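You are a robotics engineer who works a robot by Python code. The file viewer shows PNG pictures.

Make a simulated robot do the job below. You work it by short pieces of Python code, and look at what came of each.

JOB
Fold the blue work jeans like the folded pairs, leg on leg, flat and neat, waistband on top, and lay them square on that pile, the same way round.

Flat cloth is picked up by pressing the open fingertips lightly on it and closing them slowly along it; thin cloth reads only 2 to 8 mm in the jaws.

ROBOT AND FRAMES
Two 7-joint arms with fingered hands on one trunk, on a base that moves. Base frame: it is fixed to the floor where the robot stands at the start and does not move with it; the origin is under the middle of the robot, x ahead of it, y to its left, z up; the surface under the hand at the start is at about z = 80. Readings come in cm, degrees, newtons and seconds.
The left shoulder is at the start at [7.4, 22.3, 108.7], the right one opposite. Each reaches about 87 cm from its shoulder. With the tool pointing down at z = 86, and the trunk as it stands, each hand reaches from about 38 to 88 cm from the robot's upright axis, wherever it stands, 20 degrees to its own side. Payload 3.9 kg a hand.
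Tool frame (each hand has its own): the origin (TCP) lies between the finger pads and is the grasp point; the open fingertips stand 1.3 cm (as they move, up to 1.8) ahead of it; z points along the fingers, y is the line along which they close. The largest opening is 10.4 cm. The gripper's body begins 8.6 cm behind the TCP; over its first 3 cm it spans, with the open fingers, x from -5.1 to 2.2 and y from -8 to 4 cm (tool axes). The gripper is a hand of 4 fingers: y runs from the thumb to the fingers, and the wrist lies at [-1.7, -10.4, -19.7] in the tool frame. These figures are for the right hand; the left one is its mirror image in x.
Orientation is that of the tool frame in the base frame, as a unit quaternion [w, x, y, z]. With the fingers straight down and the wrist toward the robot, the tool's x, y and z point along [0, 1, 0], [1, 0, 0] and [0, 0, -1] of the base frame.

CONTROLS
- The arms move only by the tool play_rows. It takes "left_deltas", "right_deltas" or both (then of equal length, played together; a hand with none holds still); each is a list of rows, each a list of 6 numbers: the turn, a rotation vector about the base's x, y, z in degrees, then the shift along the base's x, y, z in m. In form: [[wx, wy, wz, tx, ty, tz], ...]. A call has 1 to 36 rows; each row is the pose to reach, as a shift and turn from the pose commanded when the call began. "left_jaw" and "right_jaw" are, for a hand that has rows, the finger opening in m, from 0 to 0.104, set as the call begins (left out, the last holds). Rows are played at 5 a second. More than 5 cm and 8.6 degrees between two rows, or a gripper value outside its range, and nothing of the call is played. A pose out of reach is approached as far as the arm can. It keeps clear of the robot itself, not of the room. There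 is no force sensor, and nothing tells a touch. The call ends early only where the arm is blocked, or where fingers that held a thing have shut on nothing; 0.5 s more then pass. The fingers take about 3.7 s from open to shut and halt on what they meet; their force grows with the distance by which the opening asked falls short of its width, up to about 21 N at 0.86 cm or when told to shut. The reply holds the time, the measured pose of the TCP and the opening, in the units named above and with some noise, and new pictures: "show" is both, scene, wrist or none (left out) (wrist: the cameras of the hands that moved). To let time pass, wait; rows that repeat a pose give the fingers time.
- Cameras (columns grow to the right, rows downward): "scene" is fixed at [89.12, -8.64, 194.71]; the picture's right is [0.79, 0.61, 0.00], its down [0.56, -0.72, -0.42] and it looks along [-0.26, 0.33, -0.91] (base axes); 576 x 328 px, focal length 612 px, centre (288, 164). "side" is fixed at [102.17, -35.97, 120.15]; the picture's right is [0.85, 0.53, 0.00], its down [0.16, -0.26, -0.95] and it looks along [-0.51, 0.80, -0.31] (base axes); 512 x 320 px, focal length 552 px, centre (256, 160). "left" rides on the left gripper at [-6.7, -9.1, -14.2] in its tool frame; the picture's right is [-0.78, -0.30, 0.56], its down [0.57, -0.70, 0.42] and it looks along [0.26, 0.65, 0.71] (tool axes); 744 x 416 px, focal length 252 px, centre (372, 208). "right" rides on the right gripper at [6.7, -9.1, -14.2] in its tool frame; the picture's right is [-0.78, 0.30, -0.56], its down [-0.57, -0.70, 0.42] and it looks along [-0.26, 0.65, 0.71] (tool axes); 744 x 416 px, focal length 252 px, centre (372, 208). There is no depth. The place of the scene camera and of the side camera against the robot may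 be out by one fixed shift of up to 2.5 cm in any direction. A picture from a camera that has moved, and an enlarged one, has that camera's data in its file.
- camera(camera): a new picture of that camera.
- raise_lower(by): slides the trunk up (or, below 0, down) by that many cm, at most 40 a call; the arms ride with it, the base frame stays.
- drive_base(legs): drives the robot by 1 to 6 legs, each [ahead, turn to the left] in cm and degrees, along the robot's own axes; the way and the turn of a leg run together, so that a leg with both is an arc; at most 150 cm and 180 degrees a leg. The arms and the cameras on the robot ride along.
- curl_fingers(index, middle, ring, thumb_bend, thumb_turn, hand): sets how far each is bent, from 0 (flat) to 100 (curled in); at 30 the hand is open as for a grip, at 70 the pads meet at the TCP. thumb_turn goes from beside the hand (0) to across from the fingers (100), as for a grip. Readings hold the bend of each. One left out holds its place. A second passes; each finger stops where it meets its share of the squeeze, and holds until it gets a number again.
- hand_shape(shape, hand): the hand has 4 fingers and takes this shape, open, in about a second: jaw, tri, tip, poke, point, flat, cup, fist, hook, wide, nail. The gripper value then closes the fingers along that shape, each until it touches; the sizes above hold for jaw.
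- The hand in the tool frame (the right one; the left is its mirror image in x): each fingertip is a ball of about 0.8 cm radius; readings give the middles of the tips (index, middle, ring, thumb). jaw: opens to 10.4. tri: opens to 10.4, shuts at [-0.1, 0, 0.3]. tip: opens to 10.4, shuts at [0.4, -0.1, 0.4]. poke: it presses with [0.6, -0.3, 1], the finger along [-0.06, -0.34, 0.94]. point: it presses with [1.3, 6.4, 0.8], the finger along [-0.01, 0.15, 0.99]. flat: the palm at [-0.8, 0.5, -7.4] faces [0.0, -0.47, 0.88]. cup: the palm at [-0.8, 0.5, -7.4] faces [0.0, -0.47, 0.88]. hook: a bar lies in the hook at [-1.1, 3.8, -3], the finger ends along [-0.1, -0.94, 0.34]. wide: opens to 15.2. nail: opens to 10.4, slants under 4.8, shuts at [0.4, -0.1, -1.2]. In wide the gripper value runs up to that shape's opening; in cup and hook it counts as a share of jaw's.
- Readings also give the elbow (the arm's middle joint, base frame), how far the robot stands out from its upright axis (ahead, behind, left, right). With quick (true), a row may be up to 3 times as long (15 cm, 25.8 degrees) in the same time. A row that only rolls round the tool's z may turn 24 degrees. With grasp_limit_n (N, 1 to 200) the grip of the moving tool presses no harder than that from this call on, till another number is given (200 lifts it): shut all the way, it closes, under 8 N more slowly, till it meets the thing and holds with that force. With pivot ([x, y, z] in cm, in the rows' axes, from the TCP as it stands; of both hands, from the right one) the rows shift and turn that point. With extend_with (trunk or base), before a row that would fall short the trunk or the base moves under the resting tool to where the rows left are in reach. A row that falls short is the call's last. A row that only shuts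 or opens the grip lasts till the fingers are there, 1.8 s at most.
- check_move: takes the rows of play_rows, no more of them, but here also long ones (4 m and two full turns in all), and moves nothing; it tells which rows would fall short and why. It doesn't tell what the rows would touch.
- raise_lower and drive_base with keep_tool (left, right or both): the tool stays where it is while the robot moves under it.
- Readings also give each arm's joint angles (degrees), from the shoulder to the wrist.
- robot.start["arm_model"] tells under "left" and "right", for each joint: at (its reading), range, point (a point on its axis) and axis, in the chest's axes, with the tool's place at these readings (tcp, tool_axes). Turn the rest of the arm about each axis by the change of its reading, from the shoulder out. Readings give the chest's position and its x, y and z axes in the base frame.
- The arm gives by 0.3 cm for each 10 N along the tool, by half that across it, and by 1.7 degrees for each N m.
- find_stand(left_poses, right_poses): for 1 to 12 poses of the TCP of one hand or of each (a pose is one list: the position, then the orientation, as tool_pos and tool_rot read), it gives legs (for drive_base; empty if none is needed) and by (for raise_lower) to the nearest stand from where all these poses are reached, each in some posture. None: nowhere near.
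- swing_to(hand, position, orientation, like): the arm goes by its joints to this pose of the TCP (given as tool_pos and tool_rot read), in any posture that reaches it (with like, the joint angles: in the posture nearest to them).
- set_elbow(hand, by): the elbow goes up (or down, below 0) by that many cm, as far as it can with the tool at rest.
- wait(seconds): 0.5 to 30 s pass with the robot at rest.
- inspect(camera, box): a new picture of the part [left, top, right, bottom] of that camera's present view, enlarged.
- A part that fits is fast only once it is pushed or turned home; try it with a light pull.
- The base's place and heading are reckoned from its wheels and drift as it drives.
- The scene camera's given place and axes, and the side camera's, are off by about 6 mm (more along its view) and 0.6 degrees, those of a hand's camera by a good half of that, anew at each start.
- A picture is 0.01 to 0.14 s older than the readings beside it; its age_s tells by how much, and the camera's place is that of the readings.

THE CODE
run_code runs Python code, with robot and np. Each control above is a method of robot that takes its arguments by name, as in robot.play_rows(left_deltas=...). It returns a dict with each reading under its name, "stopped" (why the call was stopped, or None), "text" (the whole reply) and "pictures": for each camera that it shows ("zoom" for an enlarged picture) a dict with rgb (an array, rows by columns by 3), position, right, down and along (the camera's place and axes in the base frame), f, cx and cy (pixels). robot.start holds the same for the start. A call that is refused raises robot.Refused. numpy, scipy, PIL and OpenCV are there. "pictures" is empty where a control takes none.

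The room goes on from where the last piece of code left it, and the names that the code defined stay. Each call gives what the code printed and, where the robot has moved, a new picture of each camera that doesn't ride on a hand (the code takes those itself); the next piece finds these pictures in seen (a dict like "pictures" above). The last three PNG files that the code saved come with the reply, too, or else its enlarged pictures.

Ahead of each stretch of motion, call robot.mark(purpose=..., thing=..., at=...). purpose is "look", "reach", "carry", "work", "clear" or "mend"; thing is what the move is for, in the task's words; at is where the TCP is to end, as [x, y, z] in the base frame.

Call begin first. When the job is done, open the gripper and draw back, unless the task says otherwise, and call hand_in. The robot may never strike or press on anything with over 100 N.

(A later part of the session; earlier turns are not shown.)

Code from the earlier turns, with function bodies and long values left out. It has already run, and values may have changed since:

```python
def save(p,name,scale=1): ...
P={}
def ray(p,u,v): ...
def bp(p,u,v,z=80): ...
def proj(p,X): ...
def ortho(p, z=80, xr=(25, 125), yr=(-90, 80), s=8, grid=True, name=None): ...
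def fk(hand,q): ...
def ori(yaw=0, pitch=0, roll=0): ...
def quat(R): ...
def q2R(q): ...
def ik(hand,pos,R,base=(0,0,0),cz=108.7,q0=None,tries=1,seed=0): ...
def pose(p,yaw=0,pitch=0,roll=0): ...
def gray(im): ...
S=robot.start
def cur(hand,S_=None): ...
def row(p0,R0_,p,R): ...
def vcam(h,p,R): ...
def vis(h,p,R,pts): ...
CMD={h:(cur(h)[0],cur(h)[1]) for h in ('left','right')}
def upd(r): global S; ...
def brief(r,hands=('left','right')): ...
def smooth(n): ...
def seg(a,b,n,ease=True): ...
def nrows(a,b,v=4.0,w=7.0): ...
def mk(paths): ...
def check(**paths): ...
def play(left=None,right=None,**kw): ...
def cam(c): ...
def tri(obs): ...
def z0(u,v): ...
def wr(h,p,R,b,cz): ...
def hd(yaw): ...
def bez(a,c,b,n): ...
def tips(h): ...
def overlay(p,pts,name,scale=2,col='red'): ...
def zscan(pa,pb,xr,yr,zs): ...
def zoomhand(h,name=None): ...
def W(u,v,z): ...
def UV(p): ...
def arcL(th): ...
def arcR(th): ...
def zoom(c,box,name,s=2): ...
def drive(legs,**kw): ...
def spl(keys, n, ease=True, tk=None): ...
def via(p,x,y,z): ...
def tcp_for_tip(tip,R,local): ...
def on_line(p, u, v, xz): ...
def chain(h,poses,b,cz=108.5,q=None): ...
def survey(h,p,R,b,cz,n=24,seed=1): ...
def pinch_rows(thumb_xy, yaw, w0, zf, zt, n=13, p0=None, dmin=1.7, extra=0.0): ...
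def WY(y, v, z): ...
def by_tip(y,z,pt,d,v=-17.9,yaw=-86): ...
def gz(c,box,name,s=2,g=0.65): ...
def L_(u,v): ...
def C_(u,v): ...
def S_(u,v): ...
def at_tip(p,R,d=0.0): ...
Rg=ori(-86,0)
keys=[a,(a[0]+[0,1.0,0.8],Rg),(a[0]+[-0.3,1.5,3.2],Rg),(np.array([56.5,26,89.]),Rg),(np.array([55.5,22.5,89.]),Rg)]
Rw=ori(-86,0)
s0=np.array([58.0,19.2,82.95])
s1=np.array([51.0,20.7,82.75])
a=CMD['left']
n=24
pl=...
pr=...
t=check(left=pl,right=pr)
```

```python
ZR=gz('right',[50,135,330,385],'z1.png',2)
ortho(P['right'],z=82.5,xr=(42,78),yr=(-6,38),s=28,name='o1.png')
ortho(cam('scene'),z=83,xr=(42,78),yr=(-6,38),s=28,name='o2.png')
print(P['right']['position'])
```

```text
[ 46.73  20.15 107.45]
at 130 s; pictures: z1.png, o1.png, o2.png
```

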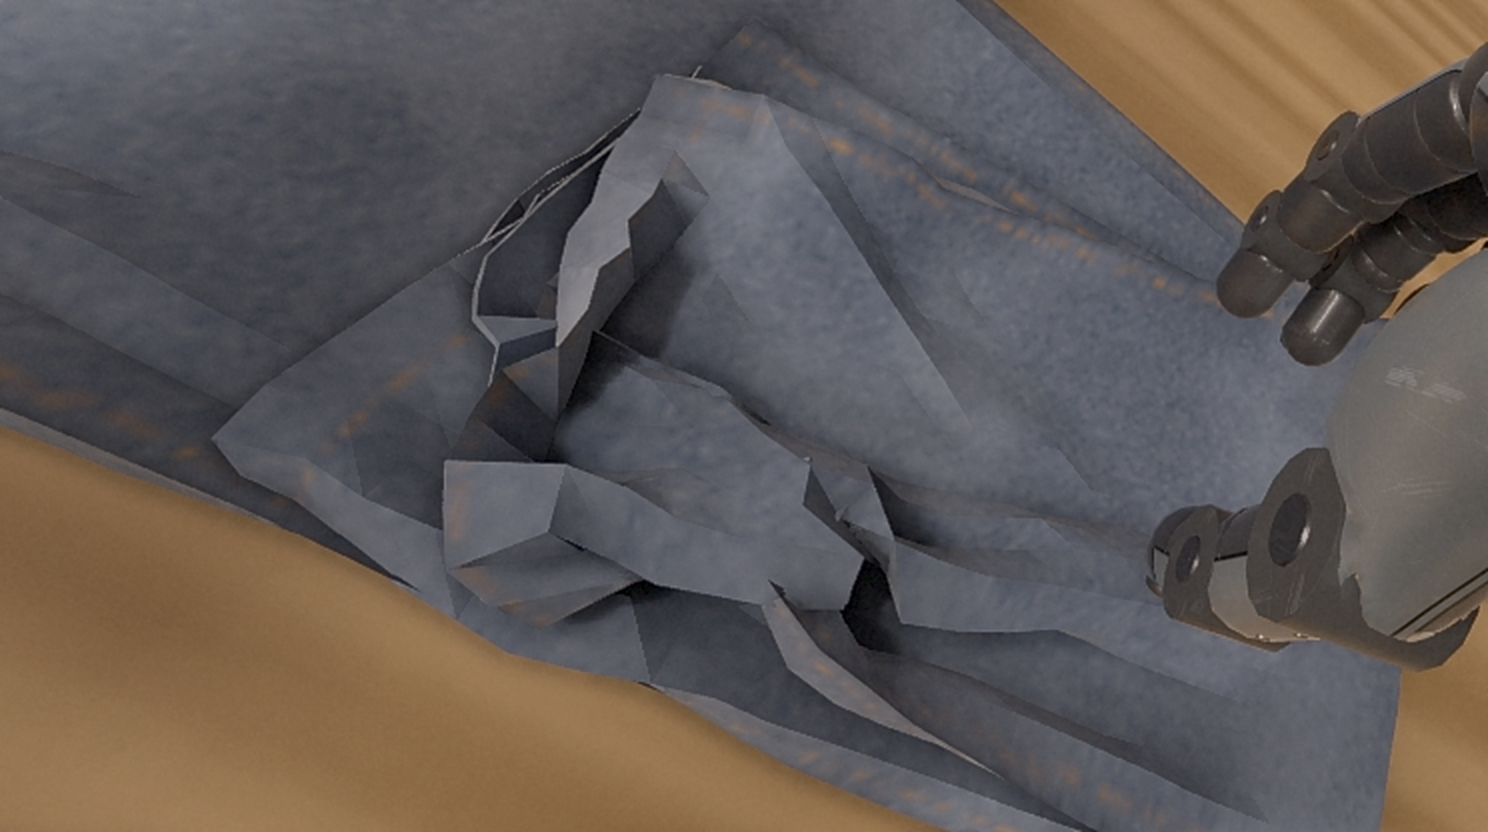

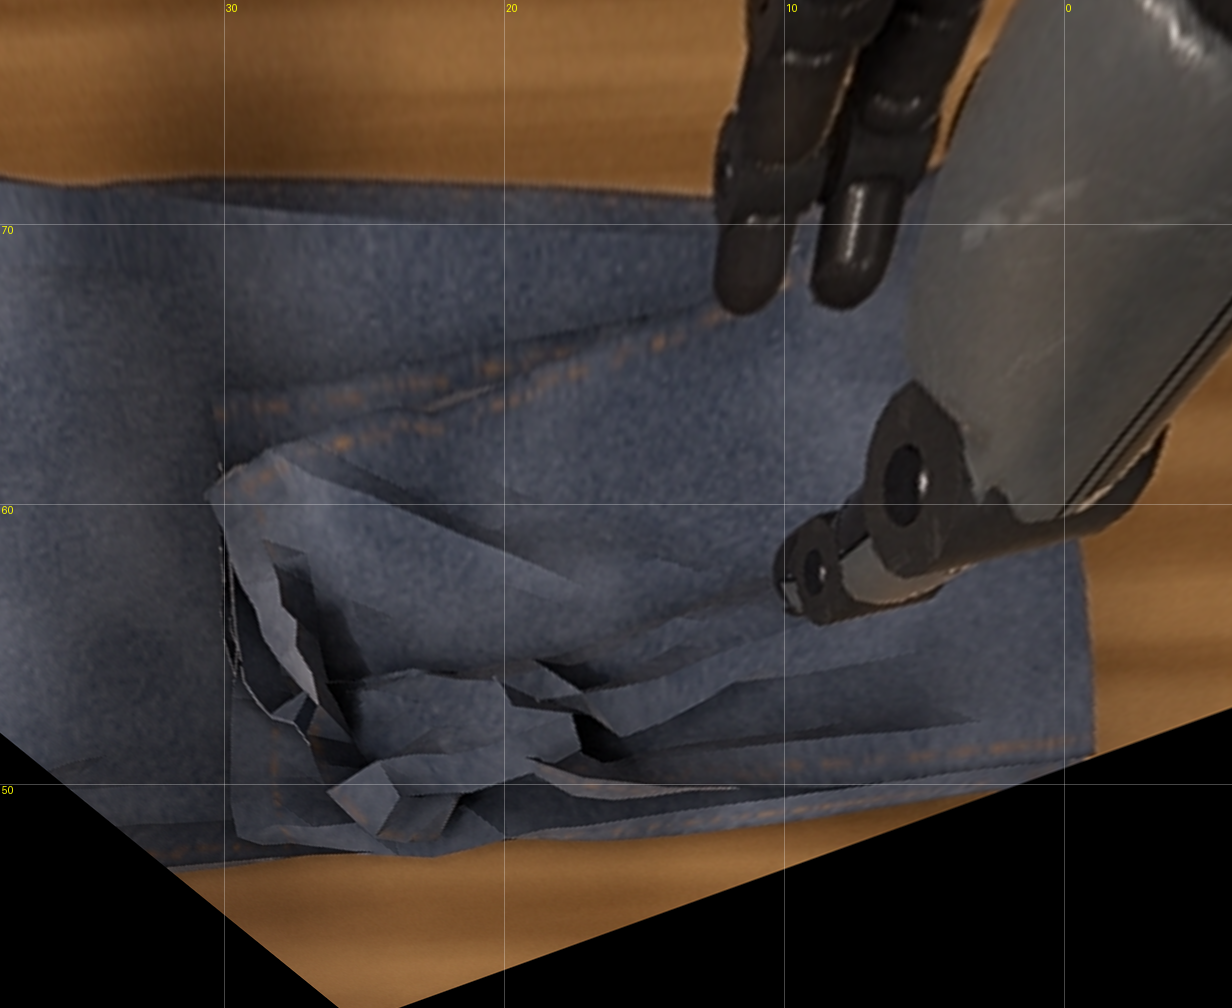

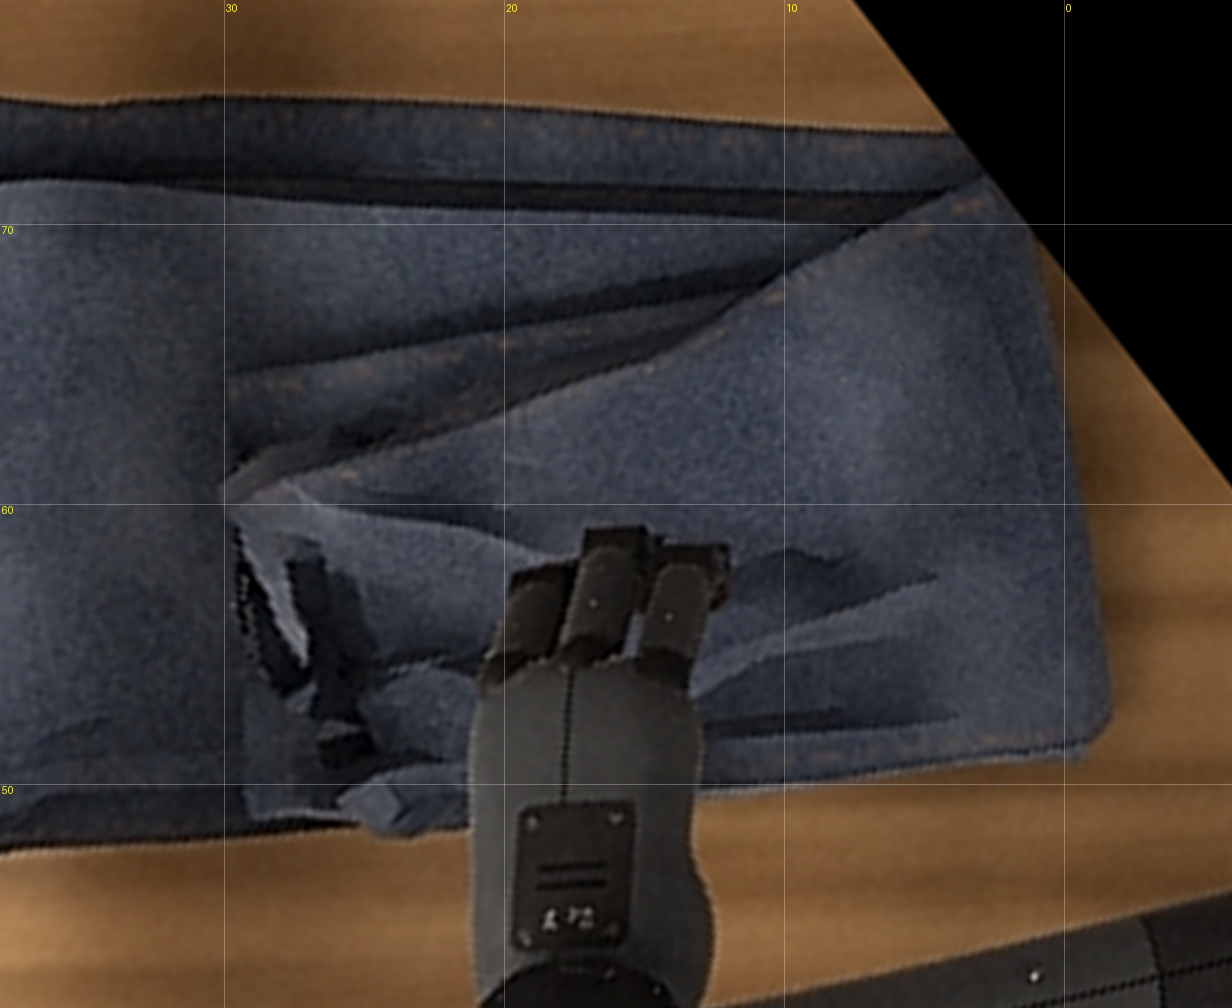

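```python
Rp=ori(6,-2)
def th_at(p,R,d): return (np.array(p,float)-R@np.array([0,-d/2,0.25]),R)
TH=np.array([49.5,23.3,82.15])
g=th_at(TH,Rp,6.1)
pr=spl([CMD['right'],(g[0]+[0.5,-1,6],Rp),(g[0]+[0,0,2.2],Rp),g],11,tk=[0,.5,.78,1])
sp=[th_at(TH,Rp,min(12,6.1+0.56*(k+1))) for k in range(12)]
t=check(right=pr+sp)
if 'every row' in t:
    robot.mark(purpose='mend',thing='spread the outer leg of the hem layer flat',at=sp[-1][0].tolist())
    r=play(right=pr); print(np.round(tips('right'),2),g[0])
    zoomhand('right'); gz('side',[50,165,300,320],'z3.png',2.5)
```

```text
every row is in reach
right fingertips at the last pose, as now bent (base frame): [[58.4, 25.2, 81.8], [58.6, 23.2, 81.8], [58.9, 21.1, 82.2], [52.4, 23.6, 82.1]]
t 132.3 stopped None base [18.24, 4.68, -2.3] chest [18.06, 4.6, 118.55]
  right [52.62, 23.65, 82.56] w 4.58 bend [53.0, 52.0, 53.0, 52.0, 100.0] q [77.9, 2.8, -85.5, 93.3, -141.2, 87.9, -78.1] elb [53.28, -10.61, 111.89]
[[55.5  24.98 82.09]
 [55.78 22.95 82.11]
 [55.89 20.74 82.44]
 [49.55 23.35 82.35]] [52.54012106 23.6195296  82.29340424]
at 132 s; pictures: scene, side, r.png, z3.png
```

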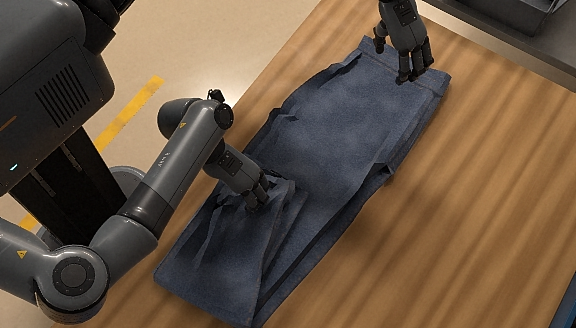

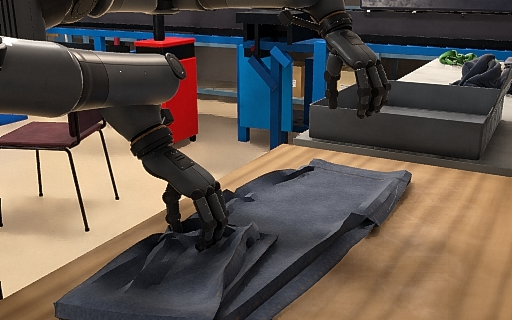

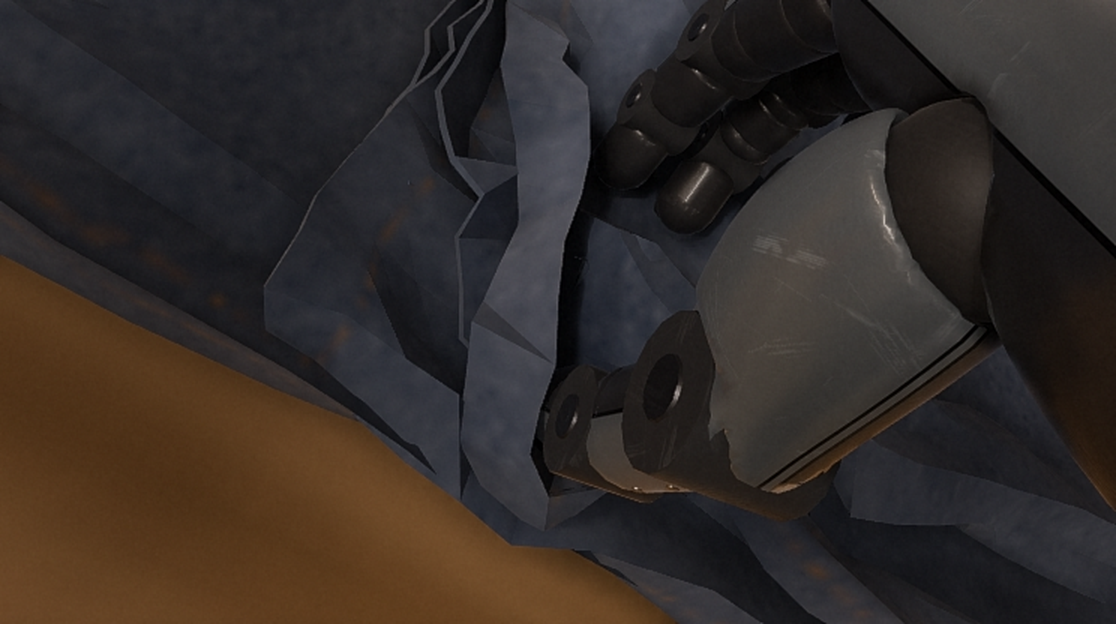

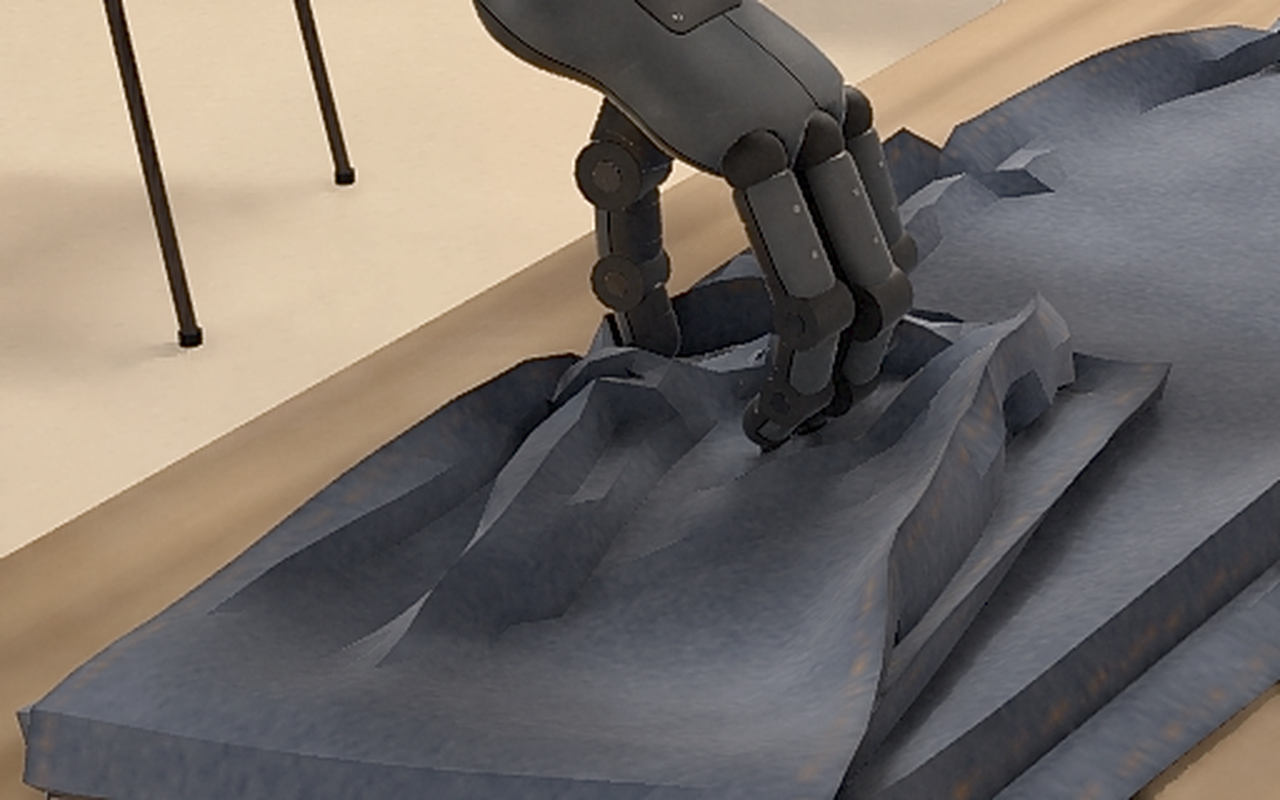

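```python
sp=[th_at(TH+[0,0,0.03],ori(6,-2+1.0*min(1,(k+1)/10)),min(12,6.1+0.56*(k+1))) for k in range(12)]
r=play(right=sp,right_jaw=0.104); print(np.round(tips('right'),2))
zoomhand('right'); gz('side',[50,165,300,320],'z3.png',2.5); gz('scene',[150,150,340,328],'z2.png',2.5)
```

```text
t 135.9 stopped None base [18.24, 4.68, -2.3] chest [18.05, 4.6, 118.56]
  right [55.55, 23.94, 82.45] w 10.39 bend [29.0, 30.0, 30.0, 34.0, 98.0] q [77.7, 3.5, -84.7, 89.6, -141.9, 85.3, -81.6] elb [53.31, -10.91, 111.88]
[[61.51 25.75 82.18]
 [61.62 23.55 81.98]
 [61.92 20.99 82.3 ]
 [49.62 23.3  82.44]]
at 138 s; pictures: scene, side, r.png, z3.png, z2.png
```

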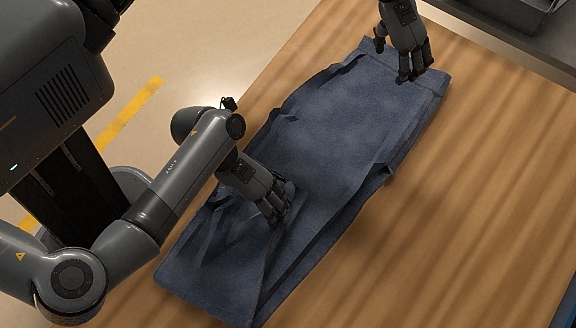

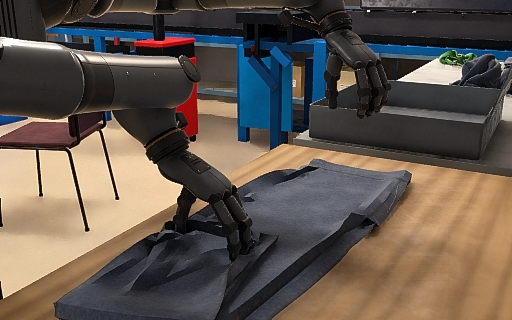

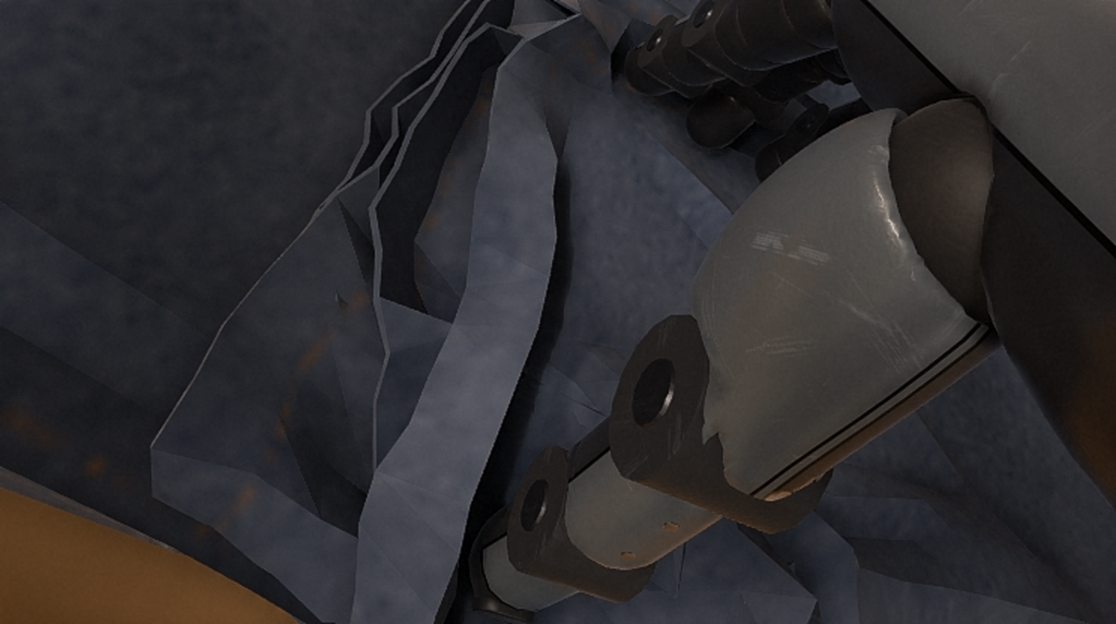

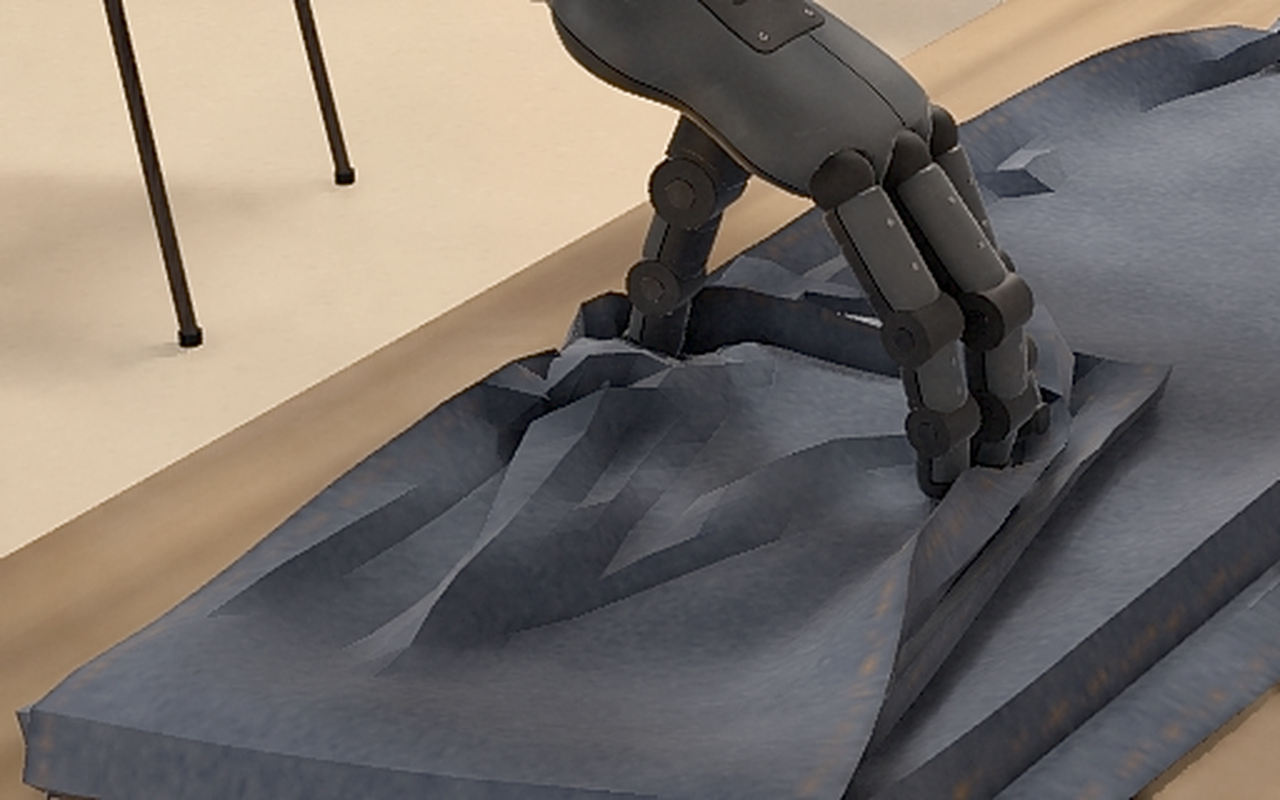

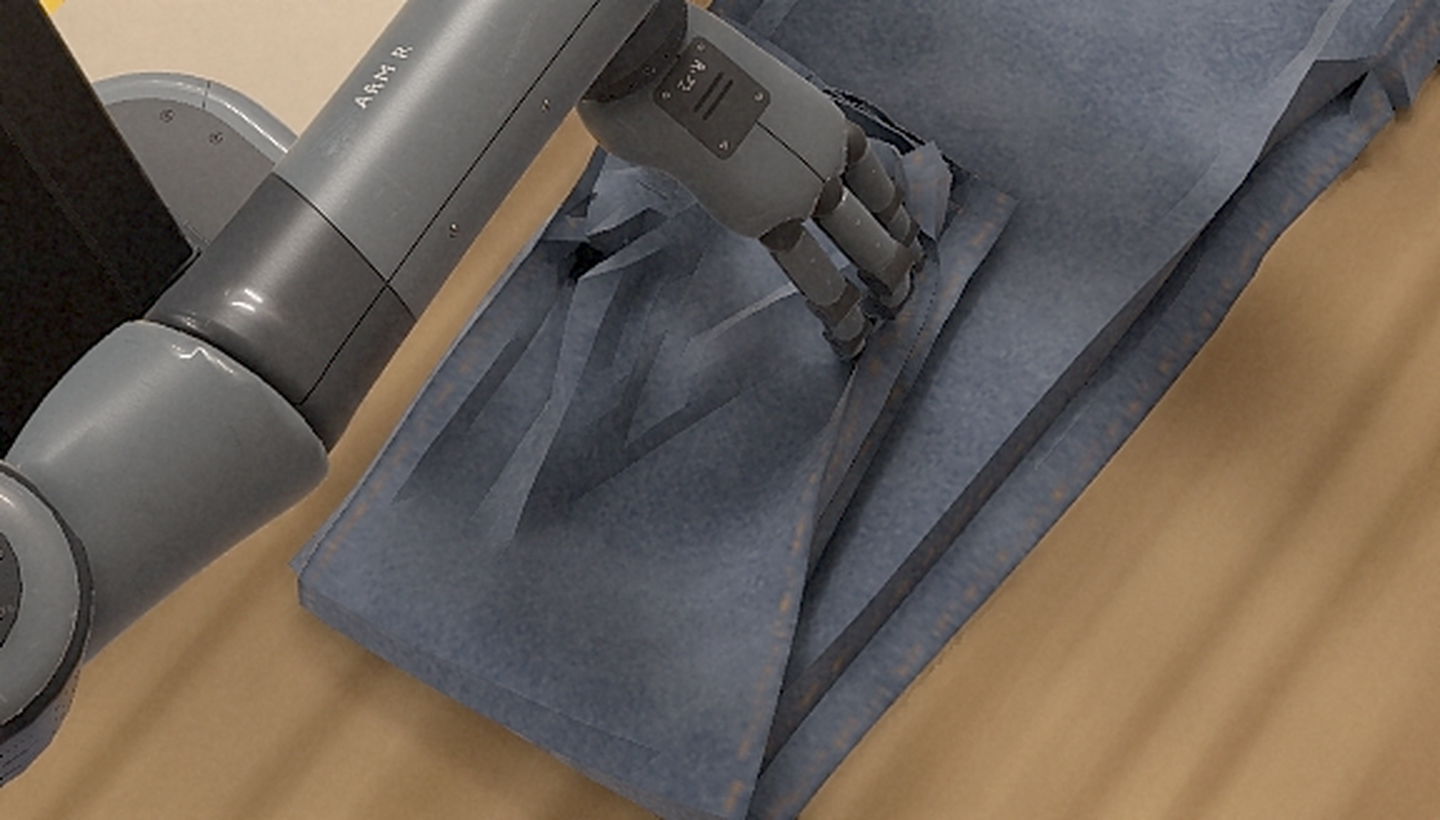

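```python
def fg_at(p,R,d=6.0): return (np.array(p,float)-R@np.array([0,d,0.38]),R)
F0=np.array([61.5,24.6,81.85])
keys=[CMD['right'],fg_at(F0,ori(6,-8)),fg_at(F0+[1.0,0,0],ori(6,-15)),fg_at(F0+[3.5,-0.2,-0.05],ori(6,-16)),fg_at(F0+[6.3,-0.5,-0.1],ori(6,-16))]
pr=spl(keys,14,ease=False)
t=check(right=pr)
robot.mark(purpose='mend',thing='draw the far seam of the outer leg out',at=pr[-1][0].tolist())
r=play(right=pr); print(np.round(tips('right'),2))
save(cam('right'),'r.png',2); gz('side',[50,165,300,320],'z3.png',2.5); gz('scene',[150,150,340,328],'z2.png',2.5)
```

```text
every row is in reach
right fingertips at the last pose, as now bent (base frame): [[66.9, 25.2, 82.1], [68.0, 23.0, 81.8], [68.3, 20.6, 82.1], [56.9, 23.0, 85.3]]
t 143.2 stopped None base [18.24, 4.68, -2.3] chest [18.09, 4.6, 118.56]
  right [62.28, 23.59, 83.77] w 9.62 bend [31.0, 30.0, 30.0, 35.0, 97.0] q [76.7, 5.9, -76.6, 72.0, -125.3, 77.8, -104.3] elb [53.68, -12.09, 112.11]
[[67.57 25.33 81.89]
 [68.02 23.17 81.75]
 [68.4  20.62 82.04]
 [56.49 23.07 85.18]]
at 145 s; pictures: scene, side, r.png, z3.png, z2.png
```

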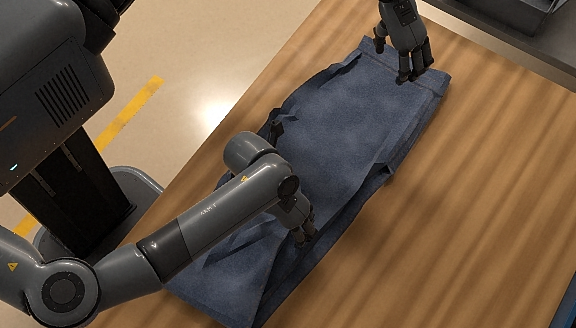

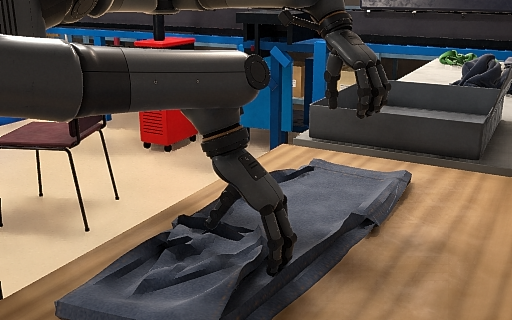

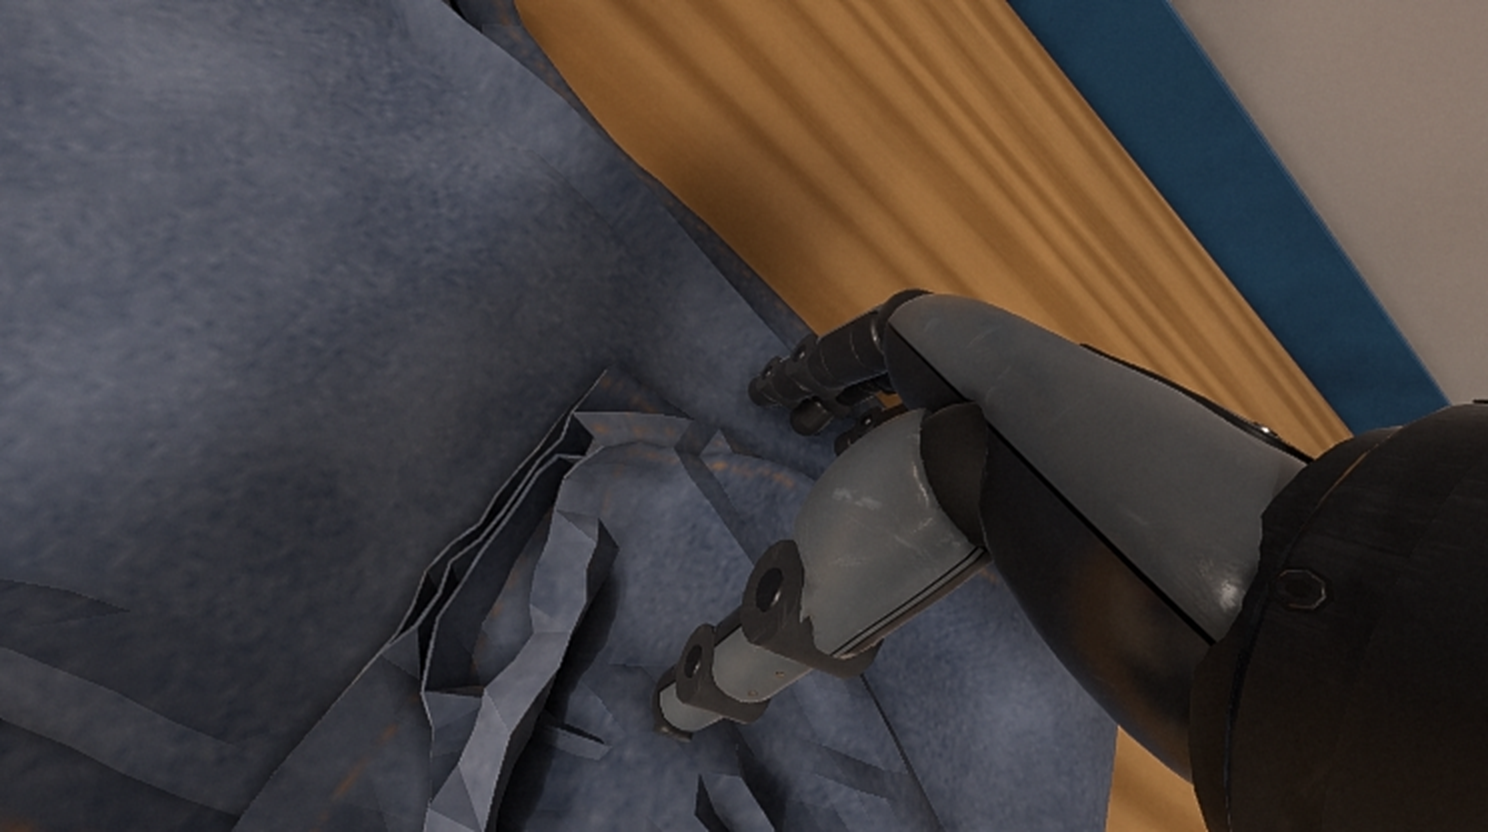

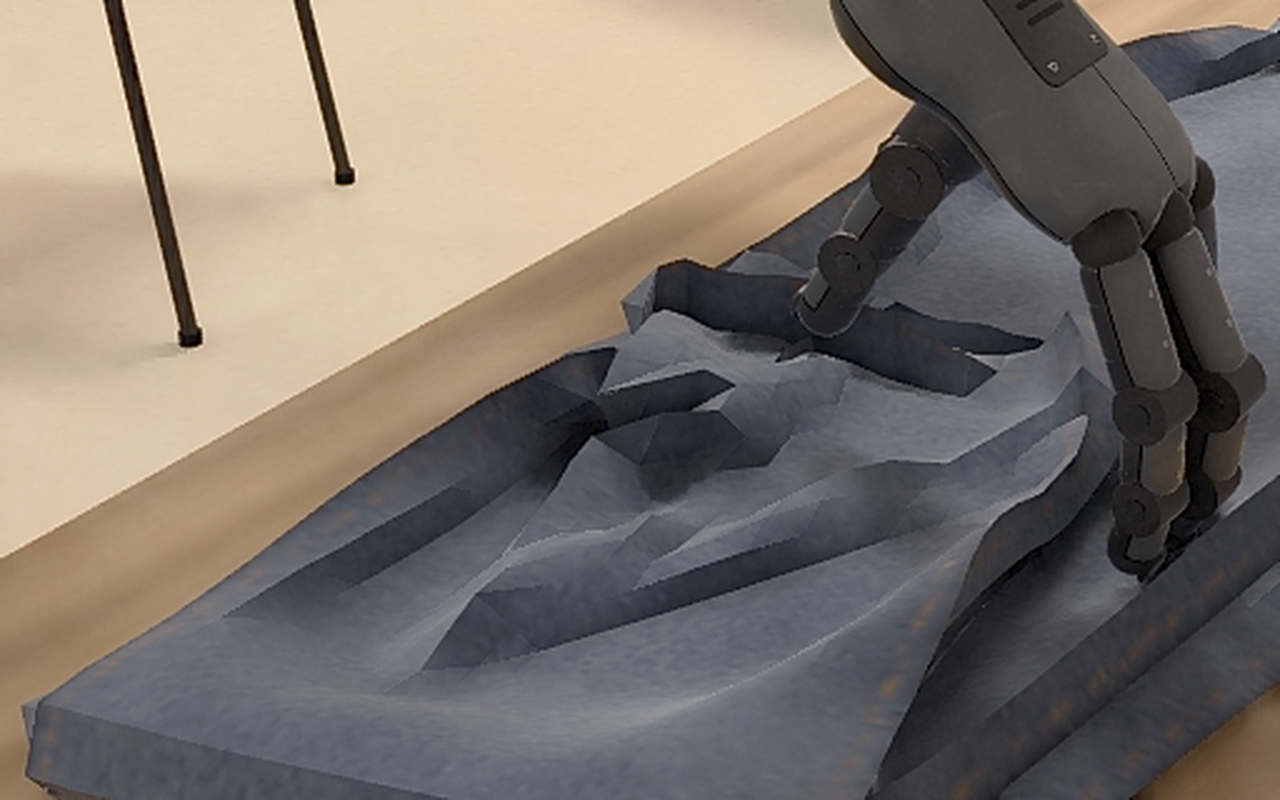

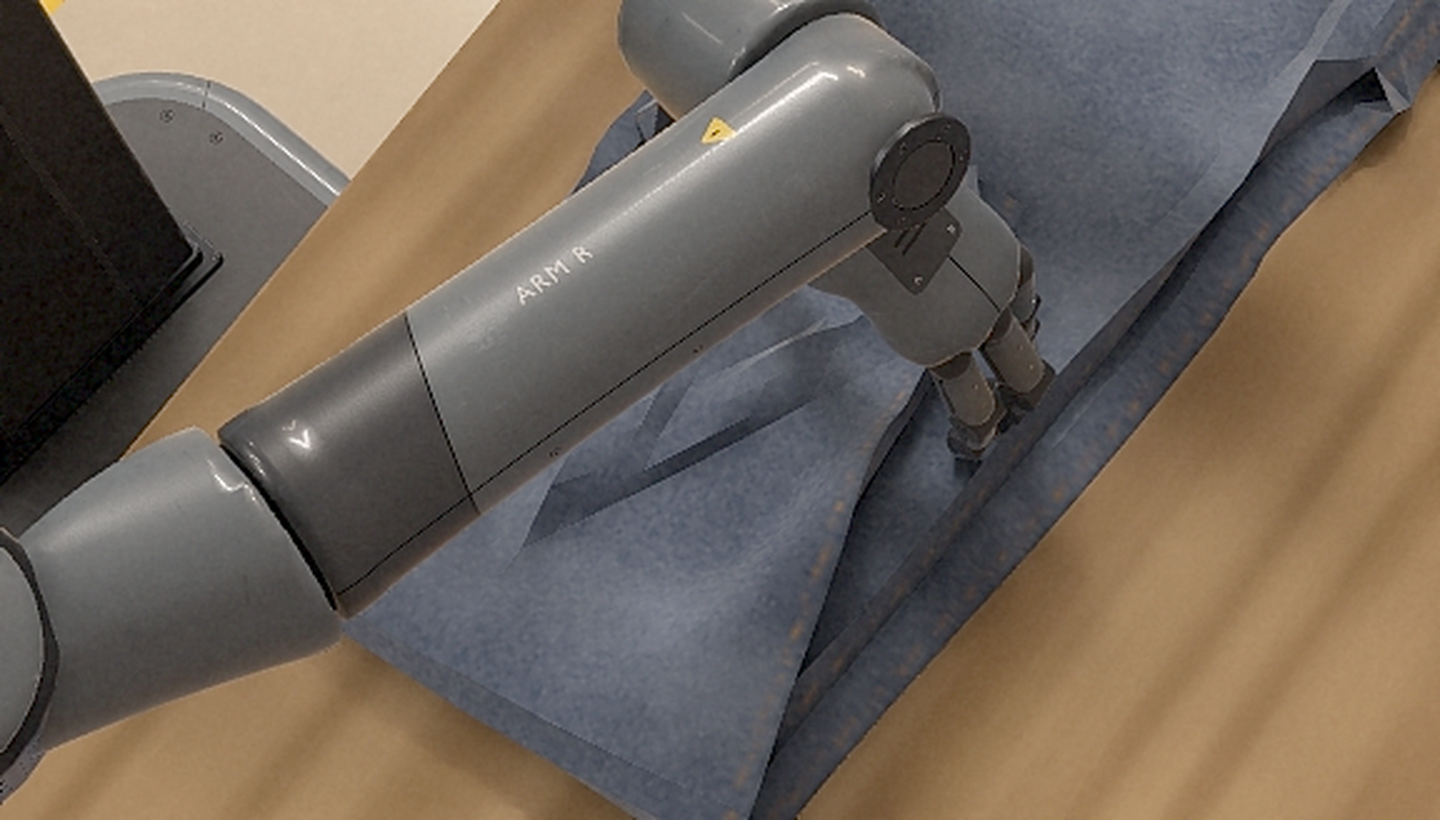

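```python
print(S.keys())
for c in ['scene','side','left','right']:
    cam(c)
save(P['scene'],'scene.png',2)
save(P['left'],'left.png',1.5)
save(P['right'],'right.png',1.5)
print(CMD)
```

```text
dict_keys(['stopped', 'text', 'time', 'left_tool_pos', 'left_tool_rot', 'left_gripper_width', 'left_shape', 'left_bend', 'left_fingertips', 'left_joint angles', 'left_elbow', 'right_tool_pos', 'right_tool_rot', 'right_gripper_width', 'right_shape', 'right_bend', 'right_fingertips', 'right_joint angles', 'right_elbow', "right joints allow a turn about the tool's z of", 'trunk travel left (down, up)', 'robot x, y, heading', 'stands out', 'chest position', 'chest axes', 'pictures'])
{'left': (array([64., 56., 98.]), array([[ 0.34202014,  0.93969262,  0.        ],
       [ 0.93969262, -0.34202014,  0.        ],
       [ 0.        ,  0.        , -1.        ]])), 'right': (array([62.16819358, 23.50807329, 83.76910358]), array([[-0.10452846,  0.9559958 , -0.27412739],
       [ 0.9945219 ,  0.10047921, -0.02881195],
       [ 0.        , -0.27563736, -0.9612617 ]]))}
at 148 s; pictures: scene.png, left.png, right.png
```

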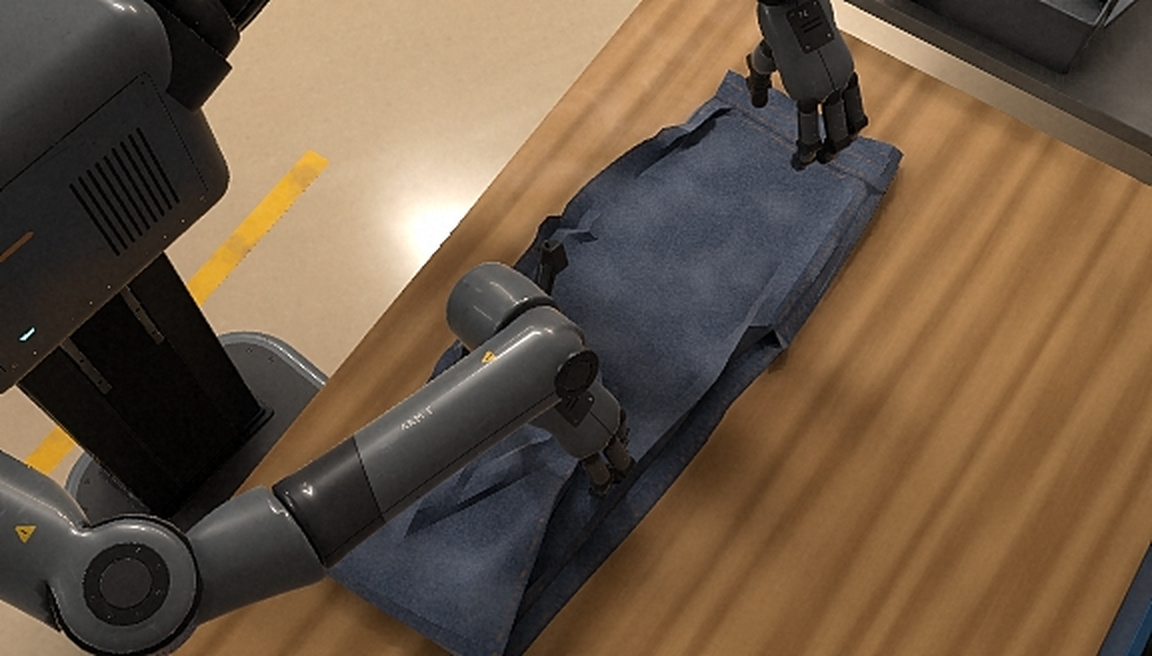

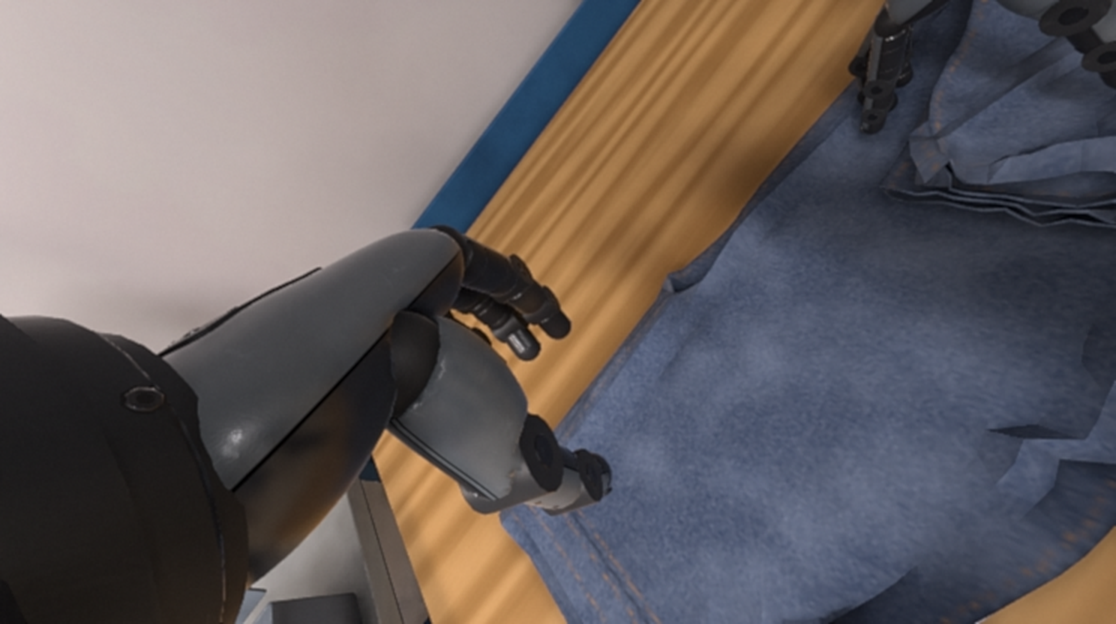

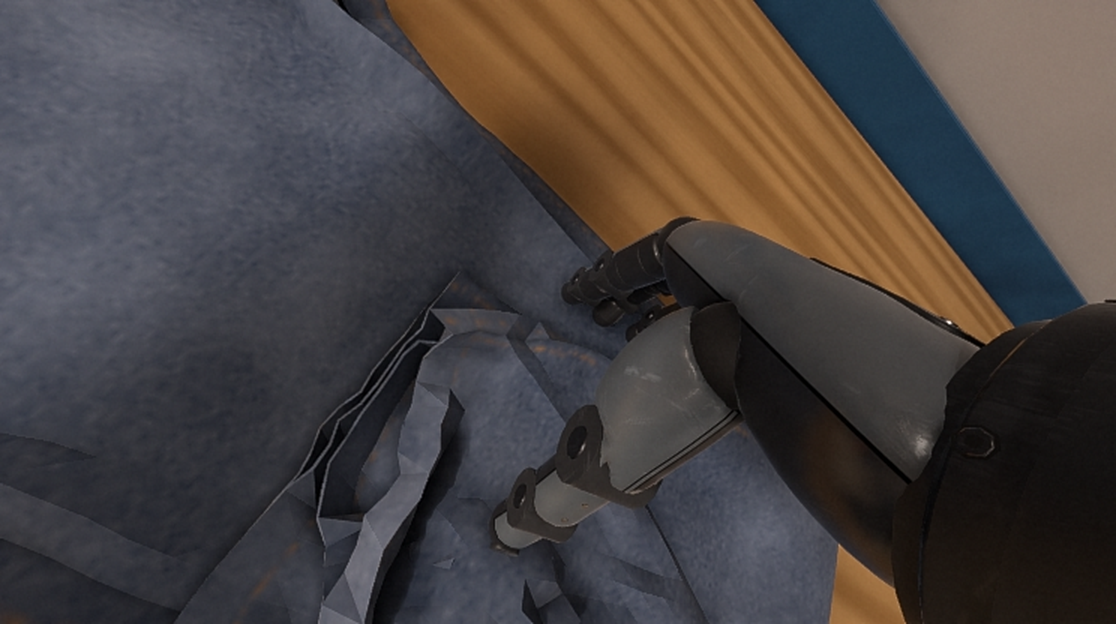

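```python
save(P['side'],'side.png',2)
ortho(P['scene'],z=81.5,xr=(35,95),yr=(-15,80),s=10,name='o_scene.png')
ortho(P['left'],z=81,xr=(35,95),yr=(-15,80),s=10,name='o_left.png')
print(S['right_joint angles'],S['left_joint angles'],S['chest position'],S['trunk travel left (down, up)'],S['robot x, y, heading'])
print(tips('right'))
```

```text
[76.7, 5.9, -76.6, 72.0, -125.3, 77.8, -104.3] [-40.7, 80.6, 40.2, 110.1, 98.0, -57.0, -17.8] [18.09, 4.6, 118.56] [-63.8, 30.2] [18.24, 4.68, -2.3]
[[67.56559591 25.32694211 81.894338  ]
 [68.01647616 23.17179747 81.75060704]
 [68.40172023 20.6168693  82.04100166]
 [56.4885679  23.06942654 85.18492667]]
at 148 s; pictures: side.png, o_scene.png, o_left.png
```

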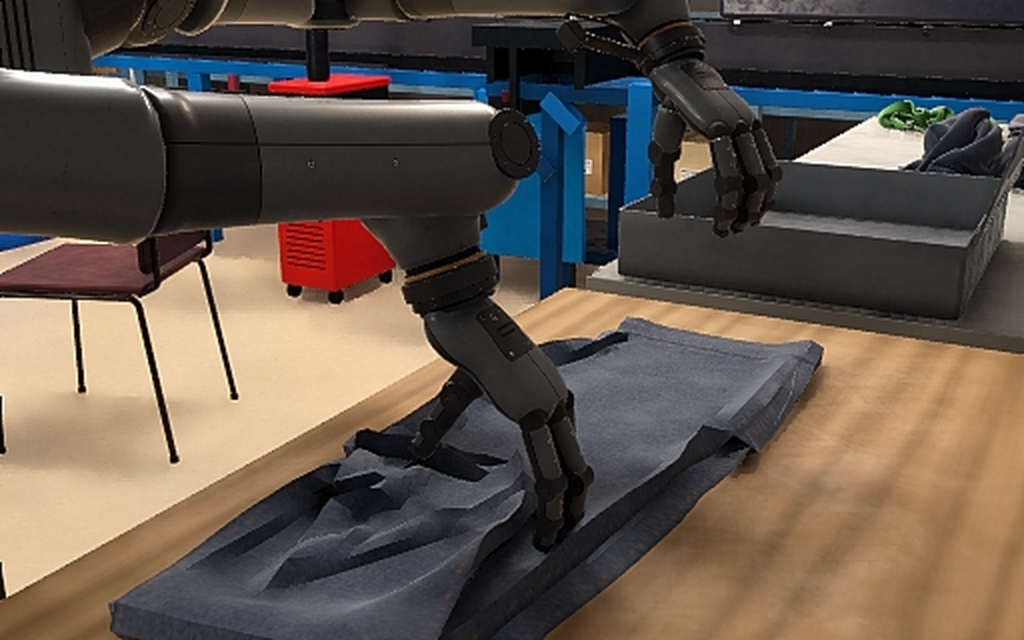

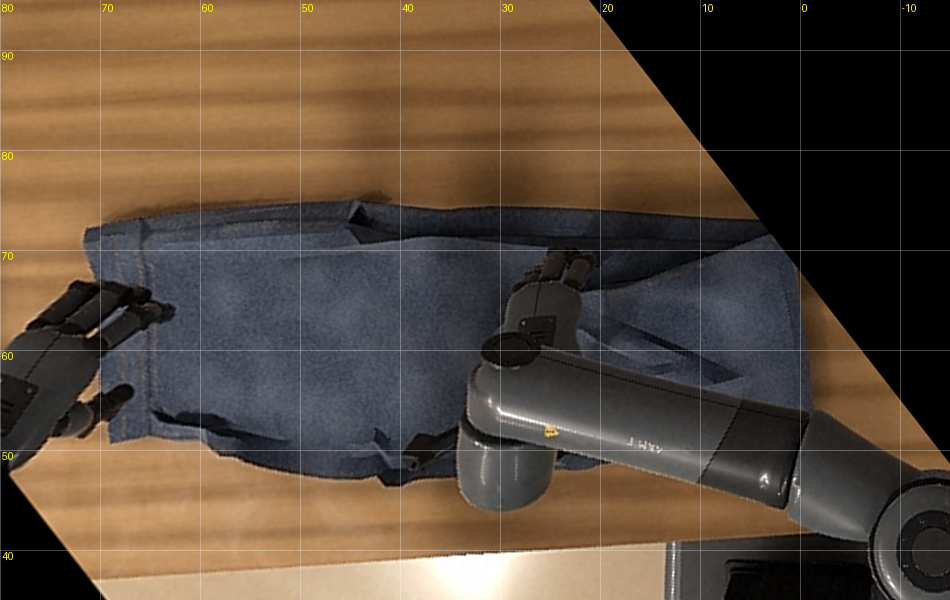

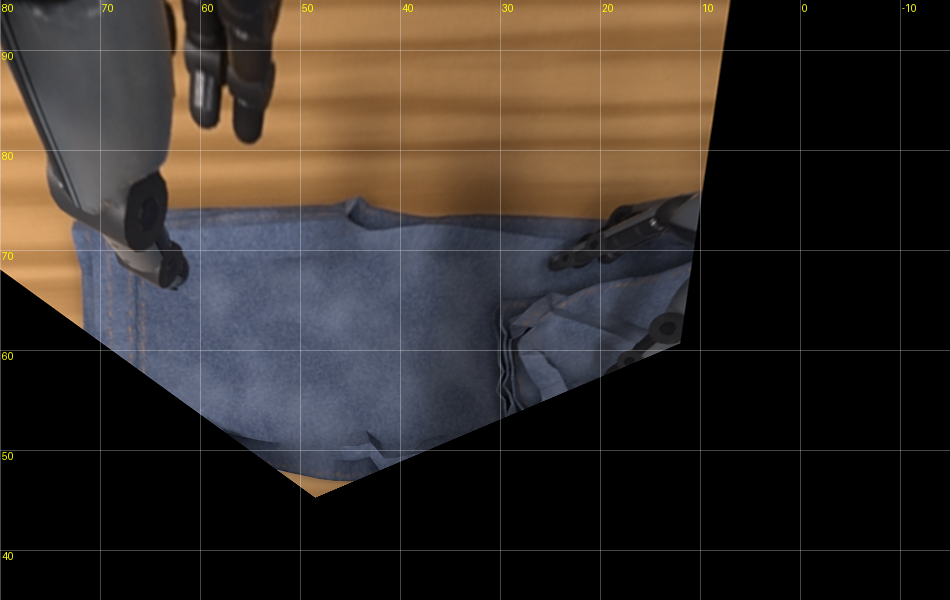

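```python
gz('side',[120,200,300,320],'z1.png',2)
gz('left',[560,40,744,200],'z2.png',2)
gz('right',[150,160,450,416],'z3.png',2)
```

```text
at 153 s; pictures: z1.png, z2.png, z3.png
```

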